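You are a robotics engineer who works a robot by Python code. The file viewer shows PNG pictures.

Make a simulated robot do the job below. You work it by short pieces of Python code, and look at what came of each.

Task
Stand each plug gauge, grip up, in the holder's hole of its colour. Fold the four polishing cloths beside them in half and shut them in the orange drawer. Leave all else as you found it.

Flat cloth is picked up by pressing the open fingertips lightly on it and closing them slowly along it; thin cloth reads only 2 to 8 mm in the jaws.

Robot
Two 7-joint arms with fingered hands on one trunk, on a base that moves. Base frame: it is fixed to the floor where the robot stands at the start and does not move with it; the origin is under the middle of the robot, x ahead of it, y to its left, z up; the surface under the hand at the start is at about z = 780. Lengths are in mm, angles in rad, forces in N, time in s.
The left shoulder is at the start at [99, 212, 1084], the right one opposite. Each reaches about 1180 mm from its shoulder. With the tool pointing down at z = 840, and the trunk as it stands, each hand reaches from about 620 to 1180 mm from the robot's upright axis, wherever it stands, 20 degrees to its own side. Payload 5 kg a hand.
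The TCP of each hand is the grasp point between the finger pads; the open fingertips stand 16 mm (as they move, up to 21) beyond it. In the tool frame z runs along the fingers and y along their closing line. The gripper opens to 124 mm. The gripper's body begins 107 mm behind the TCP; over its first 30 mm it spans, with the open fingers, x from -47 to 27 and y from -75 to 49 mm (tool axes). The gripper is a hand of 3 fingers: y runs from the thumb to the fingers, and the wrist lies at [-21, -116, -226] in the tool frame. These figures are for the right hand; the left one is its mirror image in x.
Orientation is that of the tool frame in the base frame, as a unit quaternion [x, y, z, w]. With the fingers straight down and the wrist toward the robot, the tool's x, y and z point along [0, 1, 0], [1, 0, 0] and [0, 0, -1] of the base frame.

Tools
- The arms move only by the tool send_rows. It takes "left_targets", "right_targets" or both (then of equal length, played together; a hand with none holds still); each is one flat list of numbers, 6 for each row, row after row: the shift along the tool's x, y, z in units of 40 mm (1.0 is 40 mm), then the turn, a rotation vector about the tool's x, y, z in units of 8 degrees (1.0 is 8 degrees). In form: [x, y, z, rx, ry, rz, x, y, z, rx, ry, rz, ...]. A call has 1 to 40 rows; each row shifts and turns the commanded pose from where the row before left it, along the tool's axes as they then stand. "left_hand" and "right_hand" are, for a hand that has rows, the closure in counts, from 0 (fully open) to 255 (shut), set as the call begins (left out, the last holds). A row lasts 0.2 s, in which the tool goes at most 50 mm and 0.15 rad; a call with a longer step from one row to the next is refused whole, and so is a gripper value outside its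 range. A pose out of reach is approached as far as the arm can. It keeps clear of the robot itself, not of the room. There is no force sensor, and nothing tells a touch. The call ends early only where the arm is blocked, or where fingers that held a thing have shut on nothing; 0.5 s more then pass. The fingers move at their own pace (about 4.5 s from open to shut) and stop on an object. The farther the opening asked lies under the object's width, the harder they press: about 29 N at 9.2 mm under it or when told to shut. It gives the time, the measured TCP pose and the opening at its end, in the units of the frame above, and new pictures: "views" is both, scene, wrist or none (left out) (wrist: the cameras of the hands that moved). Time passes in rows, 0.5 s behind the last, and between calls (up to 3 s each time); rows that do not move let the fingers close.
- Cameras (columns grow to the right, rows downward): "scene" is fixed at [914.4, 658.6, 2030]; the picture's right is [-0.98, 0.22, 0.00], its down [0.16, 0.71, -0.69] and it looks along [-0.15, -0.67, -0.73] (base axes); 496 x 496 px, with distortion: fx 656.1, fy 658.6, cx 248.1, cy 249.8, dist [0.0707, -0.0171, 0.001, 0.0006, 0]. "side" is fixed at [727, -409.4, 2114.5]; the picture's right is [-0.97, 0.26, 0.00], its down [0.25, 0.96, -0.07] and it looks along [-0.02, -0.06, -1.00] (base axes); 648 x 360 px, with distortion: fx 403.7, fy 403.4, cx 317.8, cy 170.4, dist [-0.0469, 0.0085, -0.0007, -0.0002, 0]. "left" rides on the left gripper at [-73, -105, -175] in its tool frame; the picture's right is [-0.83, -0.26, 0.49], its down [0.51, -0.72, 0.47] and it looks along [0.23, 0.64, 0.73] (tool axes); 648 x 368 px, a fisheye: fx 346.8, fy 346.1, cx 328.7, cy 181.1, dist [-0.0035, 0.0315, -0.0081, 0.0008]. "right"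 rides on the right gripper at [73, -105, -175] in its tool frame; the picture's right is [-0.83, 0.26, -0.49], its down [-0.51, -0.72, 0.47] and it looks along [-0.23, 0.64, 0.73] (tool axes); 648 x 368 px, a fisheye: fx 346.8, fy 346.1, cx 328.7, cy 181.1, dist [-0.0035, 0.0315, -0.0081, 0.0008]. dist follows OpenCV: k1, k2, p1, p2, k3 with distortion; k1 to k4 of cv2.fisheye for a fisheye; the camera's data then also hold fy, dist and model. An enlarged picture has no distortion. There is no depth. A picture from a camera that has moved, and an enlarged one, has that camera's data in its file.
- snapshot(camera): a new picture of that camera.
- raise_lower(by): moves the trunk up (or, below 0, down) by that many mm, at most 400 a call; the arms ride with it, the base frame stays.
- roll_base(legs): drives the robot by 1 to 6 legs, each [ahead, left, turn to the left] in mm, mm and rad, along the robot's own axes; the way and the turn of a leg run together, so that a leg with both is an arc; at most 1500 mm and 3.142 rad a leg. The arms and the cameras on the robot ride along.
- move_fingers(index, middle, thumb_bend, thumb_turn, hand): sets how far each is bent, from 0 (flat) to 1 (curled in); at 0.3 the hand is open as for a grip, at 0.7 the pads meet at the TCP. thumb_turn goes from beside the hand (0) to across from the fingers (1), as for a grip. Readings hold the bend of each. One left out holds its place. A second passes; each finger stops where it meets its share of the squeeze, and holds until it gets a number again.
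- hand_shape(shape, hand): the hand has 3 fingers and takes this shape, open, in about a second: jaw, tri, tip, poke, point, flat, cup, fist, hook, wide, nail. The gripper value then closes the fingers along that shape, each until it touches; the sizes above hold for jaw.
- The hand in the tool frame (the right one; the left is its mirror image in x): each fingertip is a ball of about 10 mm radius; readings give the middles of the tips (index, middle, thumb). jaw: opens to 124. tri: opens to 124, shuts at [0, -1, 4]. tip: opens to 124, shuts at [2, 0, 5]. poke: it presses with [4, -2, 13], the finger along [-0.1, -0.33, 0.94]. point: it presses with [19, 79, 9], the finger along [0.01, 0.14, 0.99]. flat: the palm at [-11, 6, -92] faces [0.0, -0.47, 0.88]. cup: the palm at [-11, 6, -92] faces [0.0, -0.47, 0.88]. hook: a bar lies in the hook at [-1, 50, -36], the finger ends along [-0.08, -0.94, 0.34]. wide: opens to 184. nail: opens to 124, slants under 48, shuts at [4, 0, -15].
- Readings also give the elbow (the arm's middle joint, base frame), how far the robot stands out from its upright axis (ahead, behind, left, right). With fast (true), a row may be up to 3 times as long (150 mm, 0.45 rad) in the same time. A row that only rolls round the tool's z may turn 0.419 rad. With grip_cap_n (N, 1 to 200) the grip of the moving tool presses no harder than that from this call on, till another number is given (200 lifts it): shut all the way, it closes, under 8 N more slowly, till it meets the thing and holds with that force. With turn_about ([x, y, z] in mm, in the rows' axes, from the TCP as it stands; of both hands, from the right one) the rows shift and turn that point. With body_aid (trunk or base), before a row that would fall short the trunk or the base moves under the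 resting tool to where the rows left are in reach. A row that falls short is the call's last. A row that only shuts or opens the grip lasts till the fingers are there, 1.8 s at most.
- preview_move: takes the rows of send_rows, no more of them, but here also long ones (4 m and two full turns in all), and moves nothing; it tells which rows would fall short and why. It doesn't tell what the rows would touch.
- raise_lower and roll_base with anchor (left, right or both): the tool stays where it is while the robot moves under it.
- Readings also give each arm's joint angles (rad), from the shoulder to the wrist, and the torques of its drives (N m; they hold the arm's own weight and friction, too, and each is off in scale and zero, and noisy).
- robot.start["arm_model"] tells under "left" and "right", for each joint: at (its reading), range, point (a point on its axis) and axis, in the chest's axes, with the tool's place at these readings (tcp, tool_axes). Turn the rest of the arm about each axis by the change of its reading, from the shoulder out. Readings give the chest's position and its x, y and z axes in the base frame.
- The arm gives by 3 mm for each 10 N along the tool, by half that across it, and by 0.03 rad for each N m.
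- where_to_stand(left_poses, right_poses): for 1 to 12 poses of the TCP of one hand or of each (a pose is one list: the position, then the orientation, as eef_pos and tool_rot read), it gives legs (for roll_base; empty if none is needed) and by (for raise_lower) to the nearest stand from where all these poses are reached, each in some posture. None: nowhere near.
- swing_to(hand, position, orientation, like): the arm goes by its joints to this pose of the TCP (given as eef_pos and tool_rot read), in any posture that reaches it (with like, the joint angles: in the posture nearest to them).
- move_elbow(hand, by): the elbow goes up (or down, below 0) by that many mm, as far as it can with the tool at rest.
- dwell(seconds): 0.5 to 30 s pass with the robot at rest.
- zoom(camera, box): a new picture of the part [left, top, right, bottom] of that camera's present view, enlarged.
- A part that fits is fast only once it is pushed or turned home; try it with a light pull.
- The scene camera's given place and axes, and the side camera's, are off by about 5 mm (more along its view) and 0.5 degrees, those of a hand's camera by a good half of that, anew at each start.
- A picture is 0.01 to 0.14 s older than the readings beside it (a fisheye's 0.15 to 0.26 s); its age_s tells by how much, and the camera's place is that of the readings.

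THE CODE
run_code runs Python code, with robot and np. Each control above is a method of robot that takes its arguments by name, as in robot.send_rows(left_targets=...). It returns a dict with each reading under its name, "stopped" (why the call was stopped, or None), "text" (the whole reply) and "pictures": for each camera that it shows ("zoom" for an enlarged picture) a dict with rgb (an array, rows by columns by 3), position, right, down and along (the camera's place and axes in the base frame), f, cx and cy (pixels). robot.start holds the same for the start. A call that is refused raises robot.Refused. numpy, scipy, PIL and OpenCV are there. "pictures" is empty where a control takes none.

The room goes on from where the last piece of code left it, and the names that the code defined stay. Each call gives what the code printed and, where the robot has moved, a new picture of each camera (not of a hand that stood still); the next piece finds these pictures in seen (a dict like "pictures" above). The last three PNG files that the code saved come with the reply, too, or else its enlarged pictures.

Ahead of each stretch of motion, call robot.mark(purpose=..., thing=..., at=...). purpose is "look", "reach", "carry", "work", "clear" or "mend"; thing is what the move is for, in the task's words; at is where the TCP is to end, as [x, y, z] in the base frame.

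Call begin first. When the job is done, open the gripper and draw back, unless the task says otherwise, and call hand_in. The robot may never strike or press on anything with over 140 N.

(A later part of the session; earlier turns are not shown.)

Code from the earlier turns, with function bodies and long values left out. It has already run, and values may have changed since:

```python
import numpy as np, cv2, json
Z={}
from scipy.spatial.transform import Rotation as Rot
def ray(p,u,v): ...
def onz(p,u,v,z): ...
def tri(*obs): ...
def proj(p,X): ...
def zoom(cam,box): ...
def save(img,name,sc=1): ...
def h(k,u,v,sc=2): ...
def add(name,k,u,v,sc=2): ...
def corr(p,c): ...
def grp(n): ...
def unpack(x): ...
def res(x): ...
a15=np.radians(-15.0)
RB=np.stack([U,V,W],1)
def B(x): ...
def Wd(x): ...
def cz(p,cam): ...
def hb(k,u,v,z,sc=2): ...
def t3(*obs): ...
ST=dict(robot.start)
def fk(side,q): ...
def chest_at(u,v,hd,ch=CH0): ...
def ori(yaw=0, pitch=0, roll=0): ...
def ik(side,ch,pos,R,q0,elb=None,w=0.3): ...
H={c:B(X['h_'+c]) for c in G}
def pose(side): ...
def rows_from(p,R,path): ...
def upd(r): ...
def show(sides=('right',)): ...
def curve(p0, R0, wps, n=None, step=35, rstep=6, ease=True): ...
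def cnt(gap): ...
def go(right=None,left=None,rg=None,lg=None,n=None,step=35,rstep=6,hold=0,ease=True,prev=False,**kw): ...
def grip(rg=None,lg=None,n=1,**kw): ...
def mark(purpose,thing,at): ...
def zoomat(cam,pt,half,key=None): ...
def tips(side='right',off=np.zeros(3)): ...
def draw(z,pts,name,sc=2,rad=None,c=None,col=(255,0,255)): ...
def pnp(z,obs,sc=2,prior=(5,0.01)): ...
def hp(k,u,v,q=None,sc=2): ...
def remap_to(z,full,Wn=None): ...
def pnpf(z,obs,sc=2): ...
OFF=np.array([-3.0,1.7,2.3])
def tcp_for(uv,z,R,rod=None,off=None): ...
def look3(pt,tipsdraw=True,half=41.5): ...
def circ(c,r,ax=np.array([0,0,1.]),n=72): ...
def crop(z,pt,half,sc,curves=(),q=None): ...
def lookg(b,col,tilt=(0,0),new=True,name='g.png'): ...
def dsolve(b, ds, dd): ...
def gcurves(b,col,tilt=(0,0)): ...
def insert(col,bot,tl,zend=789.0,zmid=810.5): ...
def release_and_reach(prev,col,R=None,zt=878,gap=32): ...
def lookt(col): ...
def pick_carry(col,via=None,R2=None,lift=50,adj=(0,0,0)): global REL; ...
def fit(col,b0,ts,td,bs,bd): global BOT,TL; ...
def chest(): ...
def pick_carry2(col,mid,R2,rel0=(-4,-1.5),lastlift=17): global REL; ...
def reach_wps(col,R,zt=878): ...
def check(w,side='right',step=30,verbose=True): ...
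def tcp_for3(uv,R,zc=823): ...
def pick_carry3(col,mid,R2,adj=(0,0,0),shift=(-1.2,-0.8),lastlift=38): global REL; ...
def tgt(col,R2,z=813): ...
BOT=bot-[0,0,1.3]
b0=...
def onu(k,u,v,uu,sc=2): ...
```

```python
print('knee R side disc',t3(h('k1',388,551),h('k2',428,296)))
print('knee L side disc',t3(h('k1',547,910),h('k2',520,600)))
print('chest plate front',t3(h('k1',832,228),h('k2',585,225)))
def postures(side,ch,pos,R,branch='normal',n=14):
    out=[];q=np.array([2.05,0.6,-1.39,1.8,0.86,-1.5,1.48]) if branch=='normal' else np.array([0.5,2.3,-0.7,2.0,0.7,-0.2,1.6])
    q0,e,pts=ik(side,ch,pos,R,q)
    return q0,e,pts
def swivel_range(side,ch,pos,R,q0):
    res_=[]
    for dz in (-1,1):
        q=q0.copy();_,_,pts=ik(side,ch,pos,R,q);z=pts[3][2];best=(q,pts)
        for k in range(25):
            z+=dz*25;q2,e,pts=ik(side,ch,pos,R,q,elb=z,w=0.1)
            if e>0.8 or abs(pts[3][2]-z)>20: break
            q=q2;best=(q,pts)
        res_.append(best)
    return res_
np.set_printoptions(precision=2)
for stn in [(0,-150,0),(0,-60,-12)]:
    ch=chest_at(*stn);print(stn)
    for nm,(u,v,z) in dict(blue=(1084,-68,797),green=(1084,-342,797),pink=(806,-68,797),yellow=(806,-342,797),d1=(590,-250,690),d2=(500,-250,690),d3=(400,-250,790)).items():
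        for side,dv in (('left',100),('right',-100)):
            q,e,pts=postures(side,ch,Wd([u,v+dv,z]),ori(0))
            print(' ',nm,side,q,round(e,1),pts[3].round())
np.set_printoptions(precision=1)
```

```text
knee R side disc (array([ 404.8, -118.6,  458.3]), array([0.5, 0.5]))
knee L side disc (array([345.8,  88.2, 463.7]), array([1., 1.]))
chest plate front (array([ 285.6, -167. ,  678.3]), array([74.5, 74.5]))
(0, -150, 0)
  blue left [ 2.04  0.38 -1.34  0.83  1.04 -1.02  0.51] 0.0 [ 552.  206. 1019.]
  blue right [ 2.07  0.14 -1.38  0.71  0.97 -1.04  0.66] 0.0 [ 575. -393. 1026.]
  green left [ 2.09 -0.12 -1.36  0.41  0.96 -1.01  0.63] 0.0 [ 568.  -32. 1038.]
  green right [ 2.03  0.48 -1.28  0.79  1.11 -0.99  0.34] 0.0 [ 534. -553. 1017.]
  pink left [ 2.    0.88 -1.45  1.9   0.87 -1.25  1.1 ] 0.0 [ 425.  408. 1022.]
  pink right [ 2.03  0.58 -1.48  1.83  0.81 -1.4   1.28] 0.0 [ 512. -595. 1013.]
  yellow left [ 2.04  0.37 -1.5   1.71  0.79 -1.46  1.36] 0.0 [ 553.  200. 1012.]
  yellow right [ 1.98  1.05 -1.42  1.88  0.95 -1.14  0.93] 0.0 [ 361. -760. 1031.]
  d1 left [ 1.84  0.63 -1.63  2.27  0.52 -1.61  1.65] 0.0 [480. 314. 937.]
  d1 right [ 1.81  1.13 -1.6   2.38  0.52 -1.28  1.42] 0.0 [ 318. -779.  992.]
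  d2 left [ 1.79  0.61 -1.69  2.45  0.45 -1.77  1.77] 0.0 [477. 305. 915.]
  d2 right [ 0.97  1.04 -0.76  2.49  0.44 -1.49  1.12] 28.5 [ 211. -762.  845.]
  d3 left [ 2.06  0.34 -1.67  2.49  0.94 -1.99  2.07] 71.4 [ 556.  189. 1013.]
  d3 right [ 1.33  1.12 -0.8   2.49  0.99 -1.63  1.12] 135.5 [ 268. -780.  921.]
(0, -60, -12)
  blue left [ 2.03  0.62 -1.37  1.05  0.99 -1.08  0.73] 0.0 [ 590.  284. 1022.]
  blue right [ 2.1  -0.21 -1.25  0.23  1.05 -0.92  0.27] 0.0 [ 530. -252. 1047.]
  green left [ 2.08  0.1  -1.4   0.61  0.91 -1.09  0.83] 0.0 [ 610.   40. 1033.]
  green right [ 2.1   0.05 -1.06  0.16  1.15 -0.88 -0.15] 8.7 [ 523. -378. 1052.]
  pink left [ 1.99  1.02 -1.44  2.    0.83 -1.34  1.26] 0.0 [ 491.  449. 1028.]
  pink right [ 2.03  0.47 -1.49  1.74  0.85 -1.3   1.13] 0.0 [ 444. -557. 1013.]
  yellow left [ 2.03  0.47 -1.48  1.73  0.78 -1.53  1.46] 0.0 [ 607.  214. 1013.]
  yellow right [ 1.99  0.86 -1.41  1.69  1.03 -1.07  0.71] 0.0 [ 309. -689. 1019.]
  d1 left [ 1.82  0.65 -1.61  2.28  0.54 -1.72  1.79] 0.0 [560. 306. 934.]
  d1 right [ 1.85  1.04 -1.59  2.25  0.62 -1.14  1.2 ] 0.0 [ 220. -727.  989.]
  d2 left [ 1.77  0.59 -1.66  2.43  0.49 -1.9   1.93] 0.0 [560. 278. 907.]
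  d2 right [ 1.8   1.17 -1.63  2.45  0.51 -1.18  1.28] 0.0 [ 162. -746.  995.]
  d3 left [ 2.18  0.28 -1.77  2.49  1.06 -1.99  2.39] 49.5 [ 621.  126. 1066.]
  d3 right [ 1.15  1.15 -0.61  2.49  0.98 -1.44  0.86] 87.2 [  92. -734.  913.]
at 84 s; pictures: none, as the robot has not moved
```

```python
def base_now():
    x,y,th=ST['robot x, y, heading'];return np.array([x,y,0.]),th
def as_if(stn,pos,R):
    # pose moved so that stand stn coincides with the present one
    o,th=base_now();Rs=Rot.from_euler('z',a15+np.radians(stn[2])).as_matrix();Rn=Rot.from_euler('z',th).as_matrix()
    T=Rn@Rs.T;return [float(x) for x in list(o+T@(Wd(pos)-Wd([stn[0],stn[1],0])))+list(Rot.from_matrix(T@R).as_quat())]
def wts(stn,L,Rr):
    a={}
    if L: a['left_poses']=[as_if(stn,p,R) for p,R in L]
    if Rr: a['right_poses']=[as_if(stn,p,R) for p,R in Rr]
    r=robot.where_to_stand(**a);return r.get('legs'),r.get('by')
KEY=dict(blue=(1084,-68,797),green=(1084,-342,797),pink=(806,-68,797),yellow=(806,-342,797),blueup=(1040,-68,930),Lhi=(610,-240,800),Llo=(505,-240,690),Rhi=(610,-510,800),Rlo=(505,-510,690),Mnear=(380,-380,690))
np.set_printoptions(precision=2)
for stn in [(50,-20,-15),(20,-20,-10)]:
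    ch=chest_at(*stn);print(stn)
    for nm,(u,v,z) in KEY.items():
        for side,dv in (('left',100),('right',-100)):
            q,e,pts=postures(side,ch,Wd([u,v+dv,z]),ori(0))
            print(' ',nm,side,q,round(e,1),pts[3].round())
        print('    ',wts(stn,[([u,v+100,z],ori(0))],[([u,v-100,z],ori(0))]))
    for u in (622,480,400,350):
        q,e,pts=postures('right',ch,Wd([u,-390,690]),ori(0,30));print('  handle',u,q,round(e,1),pts[3].round(),wts(stn,None,[([u,-390,690],ori(0,30))]))
np.set_printoptions(precision=1)
print('bin',hb('fl',868,505,150),hb('fl',755,620,150),hb('fl',868,505,0),hb('fl',755,620,0))
```

```text
(50, -20, -15)
  blue left [ 2.02  0.74 -1.4   1.3   0.93 -1.15  0.91] 0.0 [ 637.  348. 1023.]
  blue right [ 2.05  0.03 -1.37  0.76  1.01 -1.02  0.54] 0.0 [ 556. -351. 1021.]
     ([[150.0, 0.0, 0.0]], 0.0)
  green left [ 2.07  0.23 -1.44  0.91  0.86 -1.2   1.03] 0.0 [ 675.  111. 1027.]
  green right [ 2.04  0.23 -1.2   0.56  1.18 -0.96  0.04] 0.0 [ 526. -444. 1020.]
     ([[150.0, 0.0, 0.0]], -100.0)
  pink left [ 1.97  1.05 -1.45  2.14  0.8  -1.43  1.39] 0.0 [ 556.  476. 1028.]
  pink right [ 2.03  0.52 -1.49  1.87  0.84 -1.31  1.14] 0.0 [ 449. -561. 1012.]
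     ([], 100.0)
  yellow left [ 2.03  0.46 -1.49  1.82  0.77 -1.63  1.57] 0.0 [ 670.  222. 1009.]
  yellow right [ 1.98  0.91 -1.41  1.77  1.05 -1.06  0.68] 0.0 [ 302. -677. 1021.]
     ([], 0.0)
  blueup left [ 2.15  0.8  -1.33  1.46  1.   -1.36  0.92] 0.0 [ 629.  374. 1074.]
  blueup right [ 2.18  0.14 -1.33  1.02  1.05 -1.22  0.63] 0.0 [ 545. -406. 1080.]
     ([[150.0, 0.0, 0.0]], 0.0)
  Lhi left [ 1.97  0.62 -1.5   2.38  0.78 -1.91  1.88] 0.0 [651. 294. 991.]
  Lhi right [ 1.97  1.1  -1.47  2.35  0.86 -1.23  1.08] 0.0 [ 220. -709. 1031.]
     ([], 0.0)
  Llo left [ 1.83  0.5  -1.76  2.46  0.54 -1.99  2.13] 0.0 [642. 245. 918.]
  Llo right [ 1.5   1.23 -1.33  2.49  0.51 -1.17  1.14] 2.4 [ 126. -714.  965.]
     ([], 0.0)
  Rhi left [ 2.01  0.05 -1.52  1.81  0.78 -1.9   1.89] 0.0 [652.  24. 995.]
  Rhi right [ 1.95  1.44 -1.43  2.    1.26 -0.88  0.4 ] 0.0 [  64. -729. 1065.]
     ([], 0.0)
  Rlo left [ 1.82 -0.04 -1.65  1.87  0.62 -1.97  2.04] 0.0 [613.  -7. 904.]
  Rlo right [ 1.83  1.6  -1.61  2.12  1.05 -0.62  0.49] 0.0 [ -15. -718. 1076.]
     ([], 0.0)
  Mnear left [ 2.04 -0.07 -1.93  2.27  0.91 -1.99  2.62] 0.0 [634. -28. 996.]
  Mnear right [ 1.11  1.78 -1.15  2.49  0.47 -0.58  1.09] 11.7 [ -49. -704. 1151.]
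     ([], 100.0)
  handle 622 [ 1.61  1.25 -1.62  2.31 -0.3  -0.84  1.63] 0.0 [ 126. -717.  978.] ([], 0.0)
  handle 480 [ 0.1   0.32  0.23  2.49  0.61 -0.8  -0.18] 10.7 [-144. -349.  678.] ([], 100.0)
  handle 400 [-0.21  1.67 -0.32  2.49 -1.07 -0.93  2.17] 37.1 [  17. -724. 1085.] ([], 100.0)
  handle 350 [-0.26  1.79 -0.49  2.49 -1.28 -1.12  2.32] 45.0 [  55. -728. 1115.] ([], 100.0)
(20, -20, -10)
  blue left [ 2.04  0.55 -1.39  1.09  0.95 -1.11  0.81] 0.0 [ 609.  312. 1022.]
  blue right [ 2.06  0.08 -1.35  0.68  1.03 -1.    0.49] 0.0 [ 549. -333. 1023.]
     ([[150.0, 75.0, 0.0]], 0.0)
  green left [ 2.09 -0.01 -1.41  0.55  0.9  -1.09  0.85] 0.0 [ 615.   47. 1035.]
  green right [ 2.06  0.25 -1.15  0.41  1.2  -0.94 -0.06] 0.0 [ 528. -411. 1029.]
     ([[150.0, 0.0, 0.0]], -100.0)
  pink left [ 1.99  0.91 -1.45  2.02  0.81 -1.41  1.33] 0.0 [ 528.  466. 1021.]
  pink right [ 2.02  0.6  -1.48  1.84  0.85 -1.29  1.13] 0.0 [ 441. -555. 1014.]
     ([], -100.0)
  yellow left [ 2.04  0.34 -1.49  1.68  0.78 -1.56  1.5 ] 0.0 [ 626.  218. 1012.]
  yellow right [ 1.98  0.99 -1.4   1.74  1.06 -1.04  0.67] 0.0 [ 298. -670. 1025.]
     ([], 0.0)
  blueup left [ 2.16  0.62 -1.34  1.28  1.01 -1.31  0.84] 0.0 [ 601.  346. 1076.]
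  blueup right [ 2.18  0.21 -1.32  0.97  1.06 -1.21  0.6 ] 0.0 [ 538. -393. 1080.]
     ([[150.0, 0.0, 0.0]], 0.0)
  Lhi left [ 1.99  0.54 -1.51  2.28  0.77 -1.84  1.79] 0.0 [605. 309. 995.]
  Lhi right [ 1.97  1.18 -1.46  2.32  0.87 -1.21  1.08] 0.0 [ 214. -704. 1038.]
     ([], 0.0)
  Llo left [ 1.78  0.46 -1.67  2.38  0.5  -1.94  1.96] 0.0 [583. 279. 898.]
  Llo right [ 1.78  1.31 -1.64  2.48  0.5  -1.1   1.26] 0.0 [ 145. -717. 1017.]
     ([], 0.0)
  Rhi left [ 2.03 -0.03 -1.53  1.71  0.77 -1.83  1.81] 0.0 [ 608.   39. 1001.]
  Rhi right [ 1.96  1.51 -1.45  1.97  1.28 -0.86  0.39] 0.0 [  64. -725. 1073.]
     ([], 0.0)
  Rlo left [ 1.84 -0.1  -1.66  1.8   0.62 -1.9   1.97] 0.0 [574.  14. 913.]
  Rlo right [ 1.82  1.66 -1.62  2.1   1.06 -0.59  0.51] 0.0 [ -11. -717. 1086.]
     ([], 0.0)
  Mnear left [ 1.99 -0.06 -1.88  2.22  0.82 -1.99  2.44] 0.0 [598.  27. 972.]
  Mnear right [ 1.51  1.82 -1.53  2.49  0.5  -0.62  1.05] 4.9 [ -62. -701. 1138.]
     ([], 0.0)
  handle 622 [ 1.62  1.31 -1.63  2.29 -0.31 -0.84  1.69] 0.0 [ 133. -714.  995.] ([], 0.0)
  handle 480 [ 0.87  1.52 -1.11  2.49 -0.62 -0.87  1.83] 4.5 [  26. -720. 1035.] ([], 0.0)
  handle 400 [-0.09  1.73 -0.46  2.49 -1.04 -1.03  2.23] 32.8 [  61. -725. 1108.] ([], 100.0)
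  handle 350 [-0.2   1.81 -0.56  2.49 -1.23 -1.2   2.35] 42.0 [  90. -724. 1127.] ([], 100.0)
bin [-232.4  260.3  150. ] [-47.3 438.  150. ] [-312.   296.2    0. ] [-112.8  487.6    0. ]
at 84 s; pictures: scene, side
```

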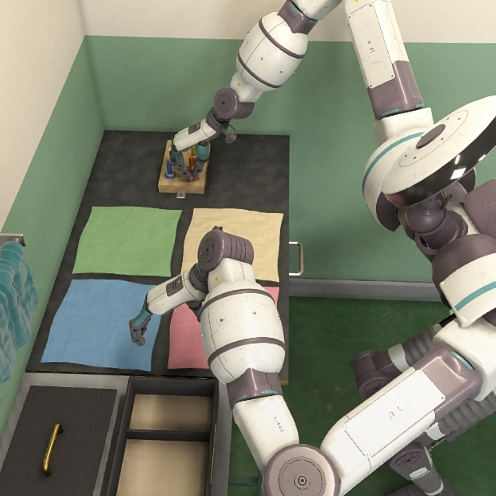

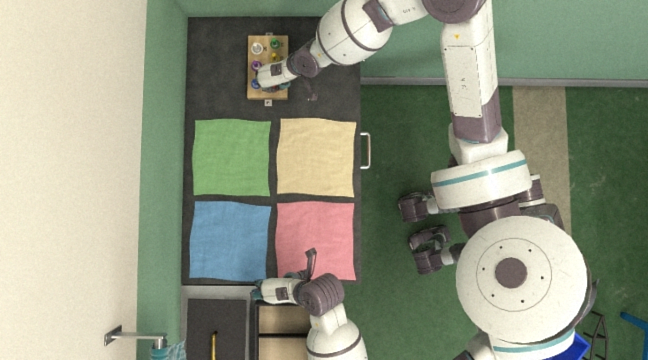

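```python
def pv_if(side,stn,seq,mirror=False):
    # preview long rows for one arm as if the robot stood at stn; mirror: poses are for the other arm, mirrored
    o,th=base_now();path=[]
    for pos,R in seq:
        x=as_if(stn,pos,R);P_=np.array(x[:3]);R_=Rot.from_quat(x[3:]).as_matrix()
        if mirror:
            Rn=Rot.from_euler('z',th).as_matrix();M=Rn@np.diag([1,-1,1])@Rn.T
            P_=o+M@(P_-o);R_=M@R_@np.diag([-1,1,1])
        path.append((P_,R_))
    r=robot.preview_move(**{side+'_targets':rows_from(*pose(side),path)})
    return r['text'].split('\n')[0][:260]
stn=(50,-20,-15)
for nm,(u,v,z) in KEY.items():
    print(nm,'L',pv_if('left',stn,[([u,v+100,z],ori(0))]),wts(stn,[([u,v+100,z],ori(0))],None))
    print(nm,'R',pv_if('left',stn,[([u,v-100,z],ori(0))],True),wts(stn,None,[([u,v-100,z],ori(0))]))
```

```text
blue L every row is in reach ([[75.0, 0.0, 0.0]], 0.0)
blue R every row is in reach ([[150.0, 0.0, 0.0]], 0.0)
green L every row is in reach ([[150.0, 0.0, 0.0]], 0.0)
green R every row is in reach ([[150.0, 0.0, 0.0]], -100.0)
pink L every row is in reach ([], 0.0)
pink R every row is in reach ([], 100.0)
yellow L every row is in reach ([], 0.0)
yellow R every row is in reach ([], 0.0)
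blueup L every row is in reach ([], 0.0)
blueup R every row is in reach ([[150.0, 0.0, 0.0]], 0.0)
Lhi L every row is in reach ([], 0.0)
Lhi R every row is in reach ([], 0.0)
Llo L every row is in reach ([], 0.0)
Llo R every row is in reach ([], 0.0)
Rhi L every row is in reach ([], 0.0)
Rhi R every row is in reach ([], 0.0)
Rlo L every row is in reach ([], 0.0)
Rlo R every row is in reach ([], 0.0)
Mnear L every row is in reach ([], 0.0)
Mnear R left hand would fall short: row 1 (row 1: joint 4 at its end (1 is at the shoulder); short by 258.0 mm and 0.14 rad; the last pose is in reach with the trunk moved by 50.0 mm; with body_aid the robot looks for a place from which the rows are in reach) ([], 100.0)
at 84 s; pictures: scene, side
```

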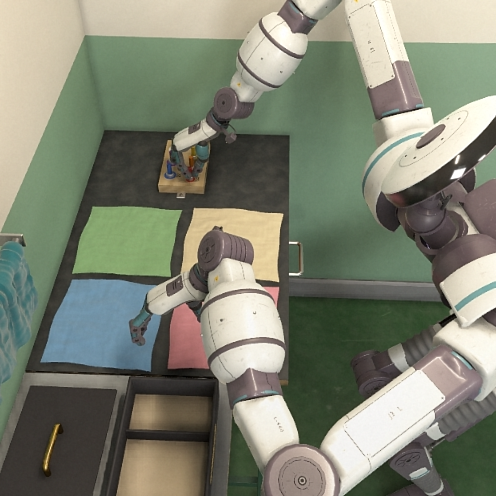

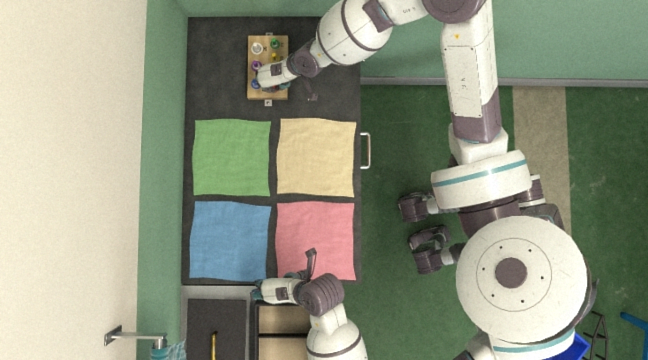

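```python
S1=(50,-20,-15)
o,th=base_now();cur=(B(o)[0],B(o)[1],np.degrees(th-a15));print(cur)
np.set_printoptions(precision=2)
q=np.array(ST['right_joint angles']);PR=np.array([790,-490,890.]);RPR=ori(0,10)
for pp_,RR in curve(*pose('right'),[([944,-566,880],None),(PR,RPR)],step=30):
    q,e,pts=ik('right',chest(),pp_,RR,q)
print(q,e,pts[3])
ql=np.array(ST['left_joint angles'])
for s in np.linspace(0,1,6):
    ch=chest_at(*(np.array(cur)*(1-s)+s*np.array(S1)))
    q,e,pts=ik('right',ch,Wd(PR),RPR,q);ql,el,ptl=ik('left',ch,*pose('left'),ql);print(q,round(e,1),pts[3].round(),'|',ql,round(el,1),ptl[3].round())
qa=q.copy()
def fkb(side,ch,q):
    p,R,pts,_=fk(side,q);return B(ch[0]+ch[1]@p),RB.T@ch[1]@R,np.array([B(ch[0]+ch[1]@x) for x in pts])
for yaw in (15,25):
    RH=ori(yaw,30)
    qb,e,pts=ik('right',ch,Wd([575,-400,790]),RH,np.array([1.9,1.2,-1.5,2.2,0.2,-0.9,1.3]));print('pre',qb,e,pts[3])
    for s in np.linspace(0,1,7):
        p,R,pts=fkb('right',ch,qa*(1-s)+s*qb);print('   ',p.round(),R[:,2],pts[3].round(),pts[5].round())
    q=qb
    for u in (622,560,500,440,380,340):
        q,e,pts=ik('right',ch,Wd([u,-395,690]),RH,q);print('  pull',u,q,round(e,1),pts[3].round(),pts[5].round())
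np.set_printoptions(precision=1)
```

```text
(np.float64(244.6640064978572), np.float64(-97.08436498436025), np.float64(14.885408440973833))
[ 1.47  2.29 -1.16  2.49  0.97 -0.49  1.08] 22.415846353381873 [ 294.45 -701.02 1289.43]
[ 1.51  2.28 -1.18  2.49  0.98 -0.51  1.05] 19.9 [ 288. -702. 1279.] | [ 2.08  0.49 -1.35  2.1   0.91 -1.74  1.47] 0.0 [ 657.  434. 1039.]
[ 1.48  2.04 -1.03  2.45  0.93 -0.69  1.08] 0.0 [ 275. -730. 1224.] | [ 2.08  0.57 -1.34  2.05  0.9  -1.73  1.46] 0.0 [ 651.  433. 1040.]
[ 1.48  1.77 -0.91  2.33  1.   -0.85  0.93] 0.0 [ 266. -749. 1145.] | [ 2.08  0.64 -1.33  2.01  0.89 -1.72  1.45] 0.0 [ 643.  430. 1042.]
[ 1.56  1.48 -0.88  2.19  1.01 -1.    0.78] 0.0 [ 261. -745. 1060.] | [ 2.07  0.73 -1.32  1.96  0.89 -1.7   1.43] 0.0 [ 632.  426. 1043.]
[ 1.66  1.22 -0.91  2.04  1.   -1.1   0.66] 0.0 [ 257. -722. 1005.] | [ 2.07  0.81 -1.31  1.91  0.89 -1.68  1.41] 0.0 [ 619.  421. 1046.]
[ 1.75  0.99 -0.96  1.87  0.99 -1.13  0.55] 0.0 [ 248. -691.  978.] | [ 2.06  0.9  -1.3   1.85  0.89 -1.65  1.38] 0.0 [ 605.  415. 1048.]
pre [ 1.78  1.5  -1.59  2.42  0.03 -0.44  1.33] 0.00040847708886913094 [  31.35 -725.3  1054.29]
    [ 790. -490.  890.] [ 0.17  0.   -0.98] [ 248. -691.  978.] [ 637. -511. 1092.]
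    [ 776. -500.  872.] [ 0.27 -0.07 -0.96] [ 214. -704.  990.] [ 604. -504. 1059.]
    [ 754. -500.  855.] [ 0.35 -0.1  -0.93] [ 179. -715. 1002.] [ 566. -499. 1027.]
    [ 723. -489.  838.] [ 0.42 -0.09 -0.9 ] [ 143. -722. 1015.] [ 523. -495.  996.]
    [ 683. -467.  820.] [ 0.47 -0.05 -0.88] [ 107. -726. 1028.] [ 477. -490.  968.]
    [ 633. -437.  804.] [ 0.49  0.03 -0.87] [  69. -728. 1041.] [ 427. -484.  945.]
    [ 575. -400.  790.] [ 0.48  0.13 -0.87] [  31. -725. 1054.] [ 375. -476.  927.]
  pull 622 [ 1.57  1.31 -1.54  2.22 -0.29 -0.44  1.54] 0.0 [  96. -721.  994.] [ 422. -471.  827.]
  pull 560 [ 1.49  1.42 -1.54  2.33 -0.46 -0.46  1.66] 0.0 [  48. -723. 1016.] [ 360. -471.  827.]
  pull 500 [ 1.43  1.53 -1.58  2.41 -0.68 -0.47  1.82] 0.0 [   6. -721. 1045.] [ 300. -471.  827.]
  pull 440 [ 1.38  1.64 -1.65  2.48 -0.93 -0.5   1.99] 0.0 [ -32. -714. 1079.] [ 240. -471.  827.]
  pull 380 [ 0.39  1.78 -0.9   2.49 -1.31 -0.71  2.34] 10.1 [   7. -718. 1149.] [ 181. -480.  819.]
  pull 340 [-0.08  1.96 -0.67  2.49 -1.44 -1.01  2.46] 16.1 [  95. -719. 1187.] [ 140. -486.  813.]
pre [ 1.87  1.51 -1.65  2.34  0.34 -0.21  0.98] 0.0010962903853031873 [  27.38 -725.11 1059.97]
    [ 790. -490.  890.] [ 0.17  0.   -0.98] [ 248. -691.  978.] [ 637. -511. 1092.]
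    [ 779. -495.  875.] [ 0.27 -0.05 -0.96] [ 215. -705.  993.] [ 606. -509. 1062.]
    [ 758. -492.  859.] [ 0.35 -0.06 -0.93] [ 180. -716. 1008.] [ 572. -510. 1031.]
    [ 727. -480.  841.] [ 0.42 -0.04 -0.91] [ 143. -723. 1023.] [ 532. -511. 1001.]
    [ 686. -461.  822.] [ 0.45  0.02 -0.89] [ 106. -727. 1036.] [ 488. -513.  973.]
    [ 635. -434.  804.] [ 0.47  0.1  -0.88] [  67. -728. 1049.] [ 441. -513.  948.]
    [ 575. -400.  790.] [ 0.45  0.21 -0.87] [  27. -725. 1060.] [ 391. -509.  927.]
  pull 622 [ 1.43  1.32 -1.35  2.15 -0.03 -0.19  1.21] 0.0 [  84. -719.  985.] [ 438. -504.  827.]
  pull 560 [ 1.17  1.43 -1.16  2.26 -0.33 -0.19  1.46] 0.0 [  32. -720. 1005.] [ 376. -504.  827.]
  pull 500 [ 1.07  1.54 -1.17  2.34 -0.88 -0.23  1.98] 0.0 [  -1. -720. 1049.] [ 316. -504.  827.]
  pull 440 [ 1.04  1.66 -1.28  2.41 -1.27 -0.32  2.31] 0.0 [ -27. -715. 1096.] [ 256. -504.  827.]
  pull 380 [ 0.98  1.76 -1.37  2.46 -1.54 -0.43  2.5 ] 0.0 [ -44. -707. 1140.] [ 196. -504.  827.]
  pull 340 [ 0.93  1.82 -1.43  2.48 -1.67 -0.52  2.57] 0.0 [ -50. -701. 1166.] [ 156. -504.  827.]
at 84 s; pictures: none, as the robot has not moved
```

```python
S1=(55,-15,-15)
PR=np.array([860,-520,895.]);RPR=ori(5,8)
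np.set_printoptions(precision=2)
q=np.array(ST['right_joint angles']);p,R0=pose('right');p=B(p)
w=[(p+[0,0,30],R0),(p+[-18,10,54],None),(PR,RPR)]
for pp_,RR in curve(*pose('right'),w,step=30): q,e,pts=ik('right',chest(),pp_,RR,q)
worst=0
for s in np.linspace(0,1,9):
    ch=chest_at(*(np.array(cur)*(1-s)+s*np.array(S1)))
    q,e,pts=ik('right',ch,Wd(PR),RPR,q);print(q,round(e,1),pts[3].round());worst=min(worst,pts[3][1])
np.set_printoptions(precision=1)
r=go(right=w,step=26,prev=True)
if worst>-735 and 'every row is in reach' in r:
    mark('clear','red plug gauge',PR)
    grip(rg=cnt(28),n=1)
    go(right=w,step=26);show()
```

```text
[ 0.86  2.45 -0.89  2.34 -0.06 -0.16  2.26] 0.0 [ 425. -606. 1432.]
[ 0.72  2.42 -0.72  2.27 -0.03 -0.15  2.27] 0.0 [ 422. -603. 1429.]
[ 0.57  2.41 -0.56  2.2  -0.   -0.13  2.29] 0.0 [ 417. -598. 1426.]
[ 0.43  2.42 -0.39  2.12  0.02 -0.11  2.3 ] 0.0 [ 411. -590. 1421.]
[ 0.29  2.45 -0.25  2.03  0.03 -0.08  2.32] 0.0 [ 403. -581. 1414.]
[ 0.16  2.49 -0.11  1.93  0.05 -0.04  2.33] 0.0 [ 394. -570. 1405.]
[0.05 2.54 0.01 1.83 0.06 0.   2.35] 0.0 [ 384. -558. 1395.]
[-0.07  2.55  0.17  1.71 -0.61  0.08  2.98] 4.8 [ 362. -566. 1367.]
[-0.19  2.55  0.35  1.58 -0.67  0.18  2.98] 11.9 [ 338. -577. 1332.]
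7 every row is in reach
right fingertips at the last pose, as now bent (base frame): [[703.0, -717.0, 891.0], [704.0, -742.0, 892.0], [686.0, -721.0, 891.0]]
right bench [ 860.7 -518.5  895.1] ypr [ 4.8 -0.3  8. ] gap 25.0 elbow [ 427. -607. 1433.] q [0.855, 2.456, -0.881, 2.354, -0.009, -0.175, 2.222] tips [[8.8, 23.9, 5.0], [-15.4, 24.2, 4.8], [0.5, -25.7, 4.2]]
t 87.5 base [211.2, -157.1, -0.002] chest [293.9, -161.0, 1095.5]
at 87 s; pictures: scene, right, side
```

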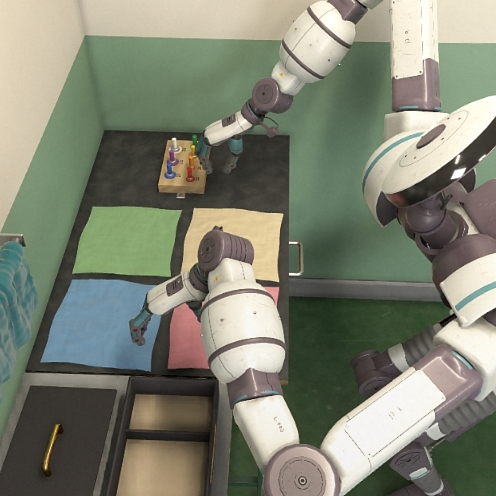

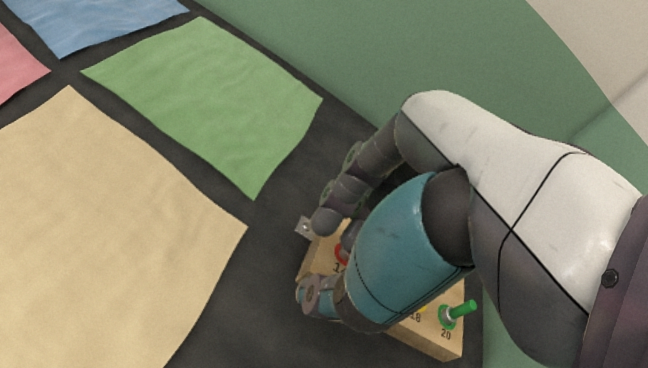

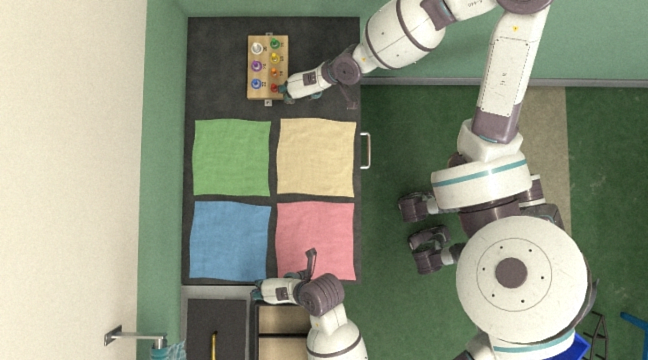

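```python
def leg_to(stn):
    o,th=base_now();d=Wd([stn[0],stn[1],0])-o;d=(Rot.from_euler('z',-th).as_matrix()@d)[:2]
    a=a15+np.radians(stn[2])-th
    if abs(a)>1e-3:
        Vm=np.array([[np.sin(a),-(1-np.cos(a))],[1-np.cos(a),np.sin(a)]])/a;d=np.linalg.solve(Vm,d)
    return [float(d[0]),float(d[1]),float(a)]
lg_=leg_to(S1);print(lg_)
mark('reach','orange drawer',[377,-689,895])
r=upd(robot.roll_base(legs=[lg_],anchor='left'));show(('right','left'))
o,th=base_now();print(B(o),np.degrees(th-a15));print(r['text'][-500:])
```

```text
[-191.91415850287075, 82.83044218798764, -0.5215987755982988]
right bench [ 375.8 -690.   894.4] ypr [-25.5  -0.2   8. ] gap 25.0 elbow [ -44. -548. 1432.] q [0.857, 2.454, -0.885, 2.356, -0.01, -0.178, 2.22] tips [[8.8, 23.9, 5.0], [-15.4, 24.2, 4.8], [0.5, -25.7, 4.2]]
left bench [912.8  25.3 898.7] ypr [14.5  0.2 -0.5] gap 123.8 elbow [ 614.  413. 1047.] q [2.061, 0.897, -1.297, 1.864, 0.894, -1.66, 1.382] tips [[-9.5, 70.9, 4.2], [16.3, 71.9, 4.4], [-0.8, -71.5, 2.4]]
t 92.3 base [49.6, -34.3, -0.526] chest [121.6, -75.5, 1095.7]
[ 56.8 -20.3   0. ] -15.137580023881304
s: [[8.8, 23.9, 5.0], [-15.4, 24.2, 4.8], [0.5, -25.7, 4.2]]
right_joint angles: [0.857, 2.454, -0.885, 2.356, -0.01, -0.178, 2.22]
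right_joint torques: [11.2, 21.16, 7.69, -8.68, -0.33, -0.65, -0.09]
right_elbow: [-184.0, -517.9, 1431.9]
trunk travel left (down, up): [-273.0, 291.0]
robot x, y, heading: [49.6, -34.3, -0.526]
stands out: [900.0, 300.0, 650.0, 660.0]
chest position: [121.6, -75.5, 1095.7]
chest axes: [[0.6957, -0.4071, -0.5918], [0.5053, 0.863, 0.0003], [0.5106, -0.2993, 0.8061]]
at 92 s; pictures: scene, right, left, side
```

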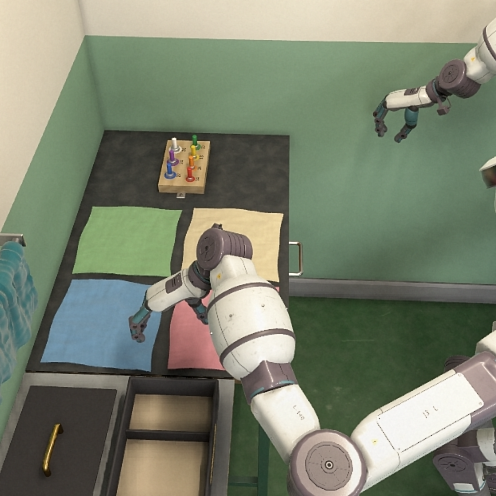

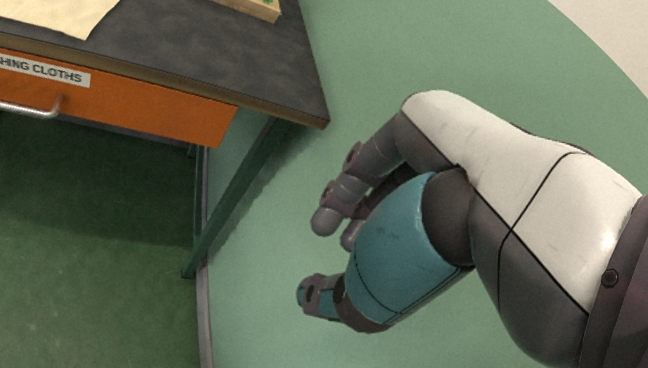

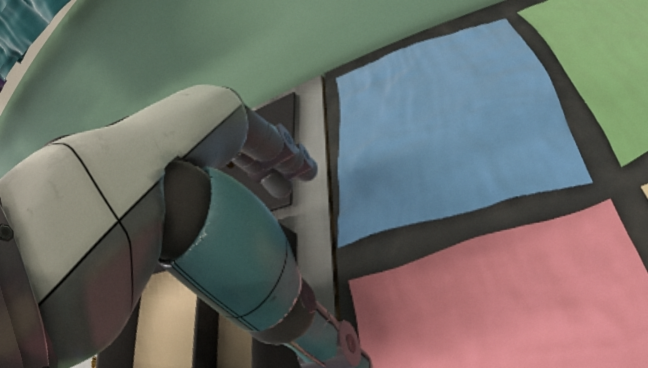

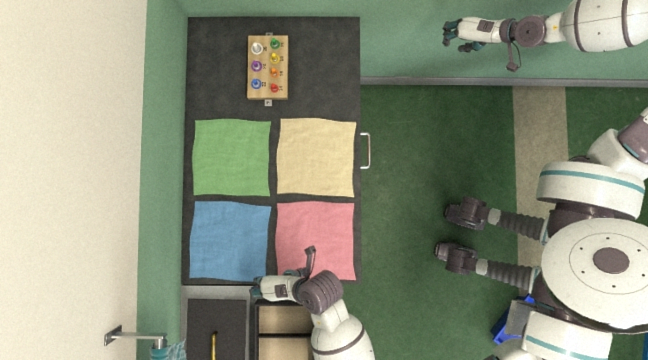

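```python
z1=zoomat('scene',[970,-640,825],41.5,'t1')
cs=[]
for c_ in H: cs+=[(circ([H[c_][0],H[c_][1],847.2],6.3,n=24),(0,255,255))]
save(crop(z1,[970,-640,825],200,3,cs),'g.png')
HU,HZ=622.,689.
bar=[(np.array([[HU,v,HZ] for v in np.linspace(-432,-322,12)]),(255,0,255))]
za=zoomat('scene',[635,-377,690],41.5,'ha');zb=zoomat('side',[635,-377,690],54,'hb')
save(np.hstack([crop(za,[635,-377,690],130,3,bar),crop(zb,[635,-377,690],130,3,bar)]),'h.png')
```

```text
at 92 s; pictures: g.png, h.png
```

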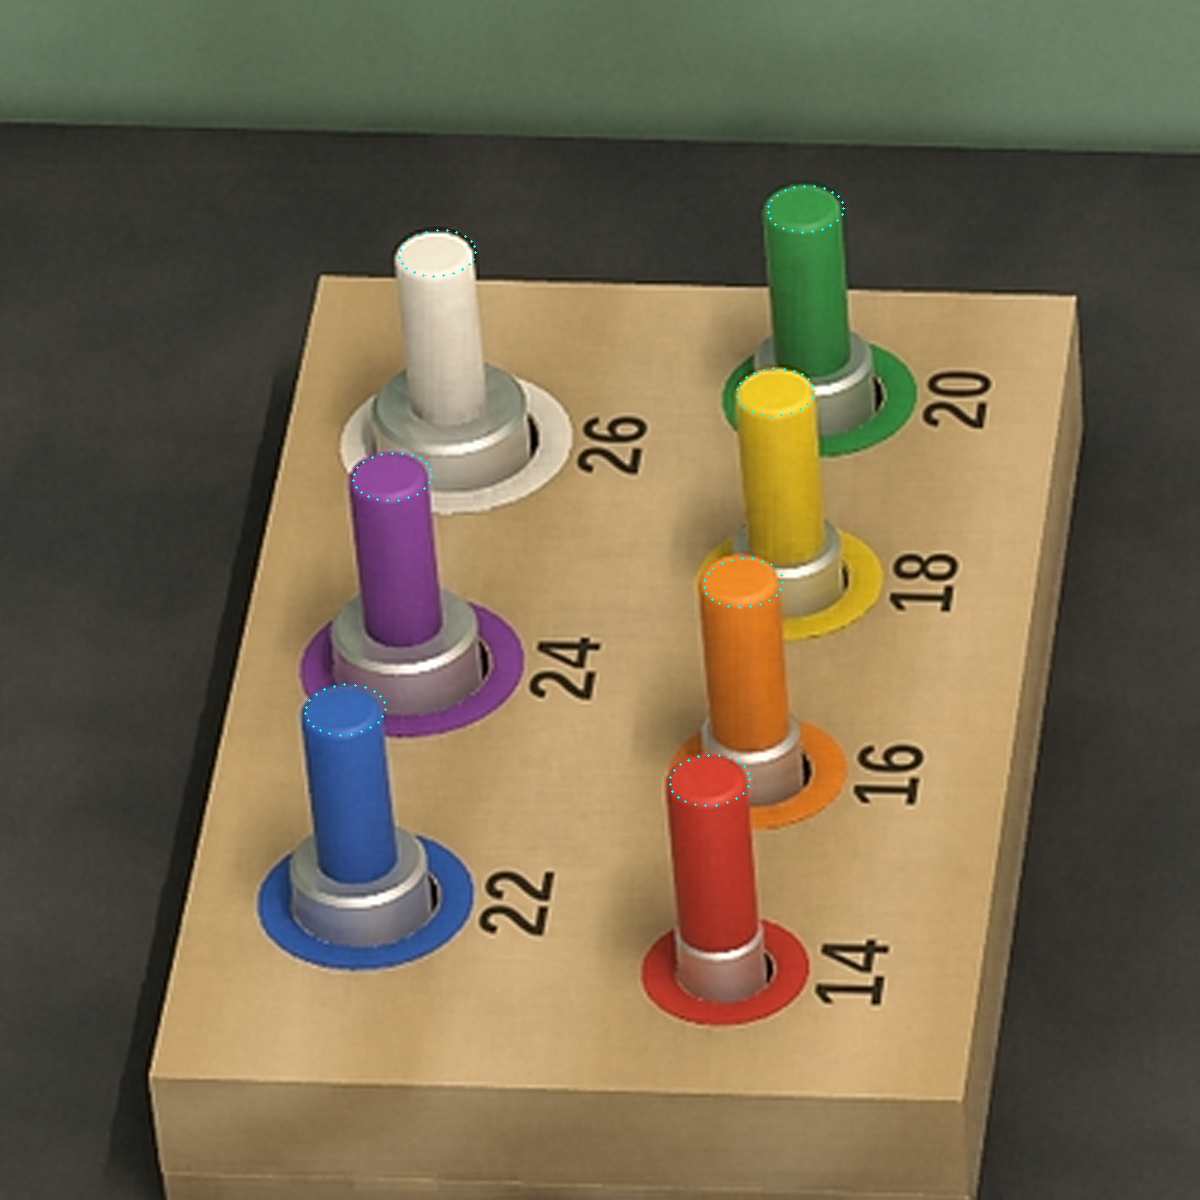

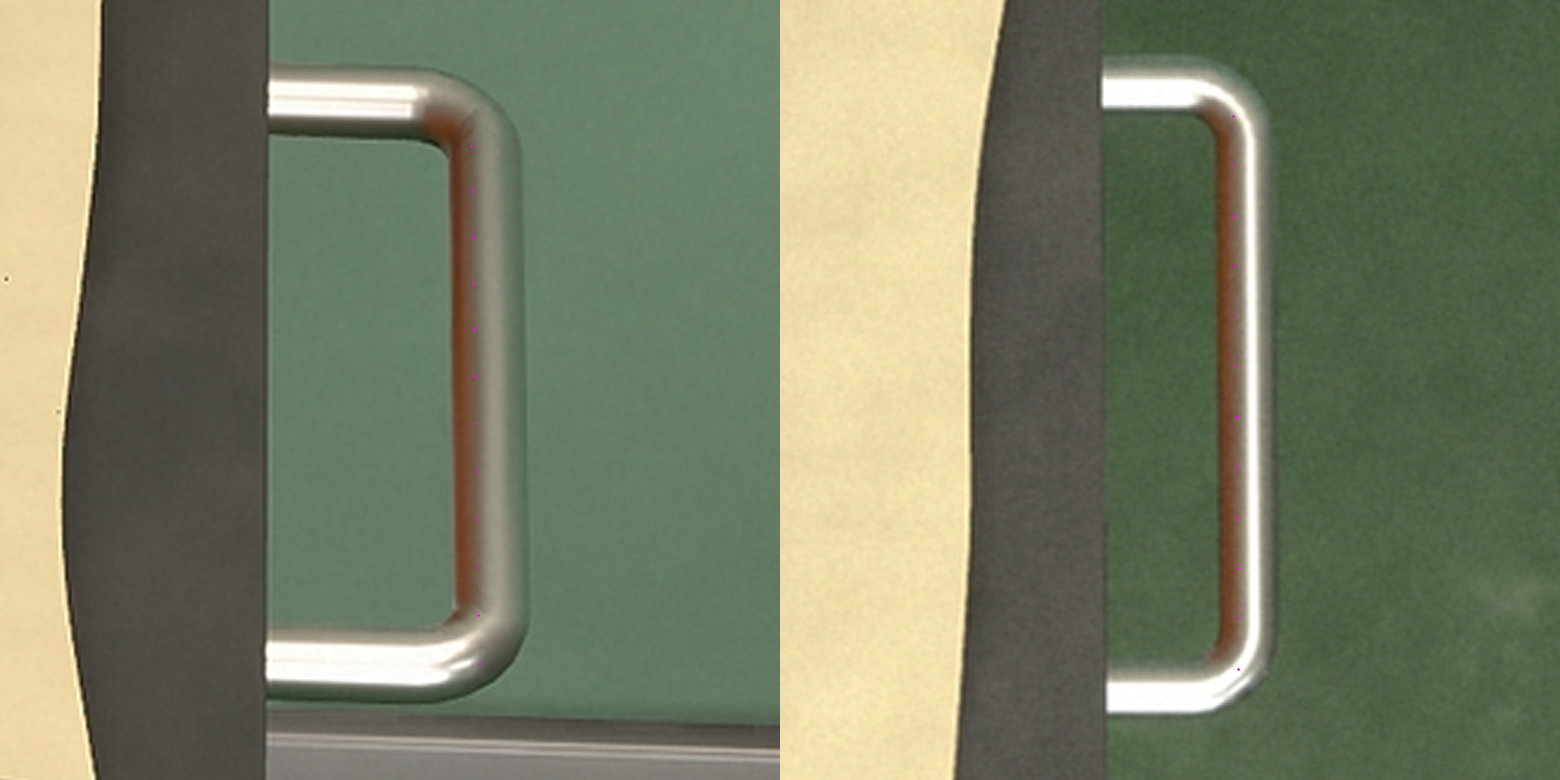

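```python
HU,HZ=620.,694.
o,th=base_now();S1=(B(o)[0],B(o)[1],np.degrees(th-a15))
def hpose(u,R,v=-390,back=0): return np.array([u,v,HZ])-B(R@np.array([-4,1,-3+back]))-OFF
for yaw,pit in ((20,30),(10,30),(25,28)):
    RH=ori(yaw,pit)
    seq=[([470,-540,830],ori(0,18)),(hpose(HU,RH,back=70),RH),(hpose(HU,RH),RH)]+[(hpose(u,RH),RH) for u in (560,500,440,400,360,320)]
    print(yaw,pit,'flipped:',pv_if('right',S1,seq))
    print('   normal :',pv_if('left',S1,seq[1:],True))
np.set_printoptions(precision=2)
RH=ori(20,30);ch=chest();q=np.array(ST['right_joint angles'])
w=[([470,-540,830],ori(0,18)),(hpose(HU,RH,back=70),RH),(hpose(HU,RH),RH),(hpose(330,RH),RH)]
for pp_,RR in curve(*pose('right'),w,step=50,rstep=9,ease=False):
    q,e,pts=ik('right',ch,pp_,RR,q);print(B(pp_).round(),q,round(e,1),pts[3].round())
qa=np.array(ST['right_joint angles'])
qb,e,pts=ik('right',ch,Wd(hpose(HU,RH,back=90)),RH,np.array([1.9,1.2,-1.5,2.2,0.2,-0.9,1.3]));print('pre',qb,e,pts[3])
for s in np.linspace(0,1,7):
    p,R,pts=fkb('right',ch,qa*(1-s)+s*qb);print('   ',p.round(),R[:,2],pts[3].round(),pts[5].round())
np.set_printoptions(precision=1)
```

```text
20 30 flipped: right hand would fall short: row 9 (row 9: joint 4 at its end (1 is at the shoulder); short by 31.0 mm and 0.0 rad; the last pose is in reach with the trunk moved by 50.0 mm; with body_aid the robot looks for a place from which the rows are in reach)
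   normal : left hand would fall short: row 8 (row 8: joint 4 at its end (1 is at the shoulder); short by 41.0 mm and 0.0 rad; the last pose is in reach with the trunk moved by 50.0 mm; with body_aid the robot looks for a place from which the rows are in reach)
10 30 flipped: right hand would fall short: row 7, 8, 9 (row 7: joint 4 at its end (1 is at the shoulder); short by 41.0 mm and 0.0 rad; the last pose is in reach with the trunk moved by 50.0 mm; with body_aid the robot looks for a place from which the rows are in reach)
   normal : left hand would fall short: row 5, 6, 7, 8 (row 5: joint 4 at its end (1 is at the shoulder); short by 6.0 mm and 0.0 rad; the last pose is in reach with the trunk moved by 50.0 mm; with body_aid the robot looks for a place from which the rows are in reach)
25 28 flipped: every row is in reach
   normal : every row is in reach
[ 399. -648.  878.] [ 0.89  2.37 -0.87  2.41 -0.08 -0.23  2.17] 0.0 [ -54. -575. 1403.]
[ 424. -608.  862.] [ 0.89  2.27 -0.84  2.44 -0.15 -0.28  2.13] 0.0 [ -53. -605. 1370.]
[ 449. -569.  844.] [ 0.86  2.17 -0.79  2.46 -0.21 -0.31  2.07] 0.0 [ -42. -636. 1333.]
[ 476. -531.  826.] [ 0.79  2.06 -0.72  2.47 -0.26 -0.35  2.  ] 0.0 [ -23. -666. 1291.]
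[ 506. -490.  809.] [ 0.66  1.94 -0.58  2.46 -0.26 -0.39  1.91] 0.0 [   2. -694. 1240.]
[ 537. -449.  791.] [ 0.4   1.82 -0.3   2.44 -0.24 -0.41  1.78] 0.0 [  29. -715. 1179.]
[ 567. -416.  770.] [-0.09  1.82  0.14  2.39 -0.45 -0.43  1.92] 0.0 [  80. -724. 1154.]
[ 595. -397.  741.] [-0.41  1.89  0.39  2.31 -0.7  -0.45  2.13] 0.0 [ 130. -725. 1138.]
[ 621. -388.  691.] [-0.63  2.01  0.51  2.21 -0.82 -0.54  2.26] 0.0 [ 194. -718. 1120.]
[ 618. -388.  689.] [-0.63  2.    0.51  2.21 -0.82 -0.54  2.26] 0.0 [ 192. -719. 1118.]
[ 598. -388.  689.] [-0.62  1.96  0.48  2.25 -0.84 -0.54  2.23] 0.0 [ 172. -723. 1115.]
[ 561. -388.  689.] [-0.59  1.88  0.43  2.31 -0.86 -0.53  2.18] 0.0 [ 131. -728. 1107.]
[ 506. -388.  689.] [-0.53  1.69  0.35  2.39 -0.88 -0.45  2.05] 0.0 [  46. -727. 1080.]
[ 430. -388.  689.] [-0.75  1.39  0.55  2.47 -0.86 -0.27  1.82] 0.0 [ -89. -690. 1040.]
[ 332. -388.  689.] [-0.95  1.11  0.64  2.49  1.1   0.14 -0.32] 10.9 [-208. -620. 1058.]
pre [ 1.75  1.49 -1.6   2.35 -0.01 -0.3   1.31] 0.000533901490927709 [  36.51 -724.69 1049.36]
    [ 376. -690.  894.] [ 0.12 -0.06 -0.99] [ -44. -549. 1432.] [ 235. -646. 1102.]
    [ 380. -678.  857.] [ 0.2  -0.02 -0.98] [ -89. -592. 1364.] [ 222. -650. 1055.]
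    [ 403. -649.  819.] [ 0.27  0.03 -0.96] [-111. -631. 1288.] [ 230. -641. 1006.]
    [ 440. -605.  788.] [ 0.33  0.08 -0.94] [-107. -665. 1212.] [ 255. -620.  962.]
    [ 487. -546.  768.] [ 0.38  0.12 -0.92] [ -79. -692. 1143.] [ 294. -588.  929.]
    [ 536. -478.  762.] [ 0.42  0.15 -0.89] [ -30. -713. 1087.] [ 340. -546.  910.]
    [ 580. -403.  767.] [ 0.47  0.17 -0.87] [  37. -725. 1049.] [ 387. -496.  904.]
at 92 s; pictures: scene, side
```

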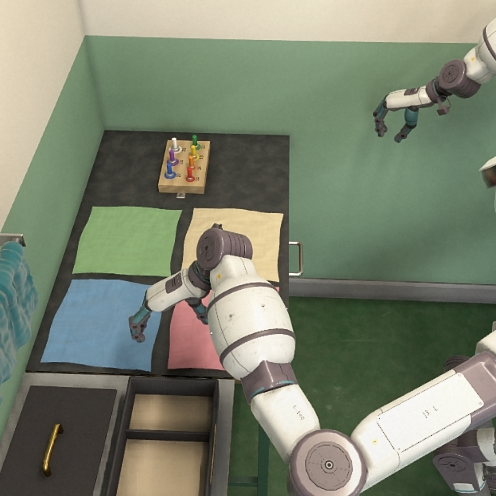

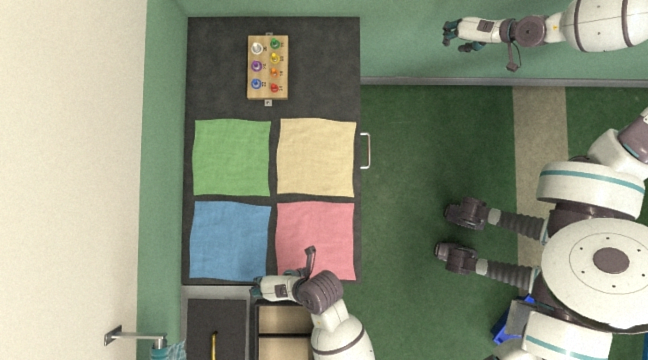

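```python
RH=ori(24,29)
pre=hpose(HU,RH,back=75)
qb,e,pts=ik('right',chest(),Wd(pre),RH,np.array([1.9,1.2,-1.5,2.2,0.2,-0.9,1.3]));print(pre,qb.round(2).tolist(),e,pts[3])
mark('reach','orange drawer',hpose(HU,RH))
r=upd(robot.swing_to(hand='right',position=[float(x) for x in Wd(pre)],orientation=[float(x) for x in Rot.from_matrix(RH).as_quat()],like=[float(x) for x in qb]));show()
def lookh(pt,side='right',off=None,half=110):
    off=OFF if off is None else off
    zoomat('scene',pt,41.5,'t1');zoomat('side',pt,54,'t2');out=[]
    for k in ('t1','t2'):
        q=cz(Z[k],Z[k]['cam']);cs=[(circ(B(x),10,B(x-q['position']),40),(255,0,255)) for x in tips(side,off=Wd(off))]
        out.append(crop(Z[k],pt,half,4,cs))
    save(np.hstack(out),'g.png')
lookh([600,-395,735])
```

```text
[ 588.7 -402.6  754.2] [1.8, 1.46, -1.64, 2.3, 0.14, -0.22, 1.14] 0.0004116927813515525 [  49.9 -725.9 1045.8]
right bench [ 588.9 -402.   753.8] ypr [23.9  0.2 29.1] gap 25.0 elbow [  48. -725. 1041.] q [1.693, 1.457, -1.538, 2.295, 0.171, -0.225, 1.11] tips [[8.8, 23.9, 5.0], [-15.4, 24.2, 4.8], [0.5, -25.7, 4.2]]
t 96.2 base [49.5, -34.2, -0.528] chest [121.6, -75.0, 1095.9]
at 96 s; pictures: scene, right, side, g.png
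```

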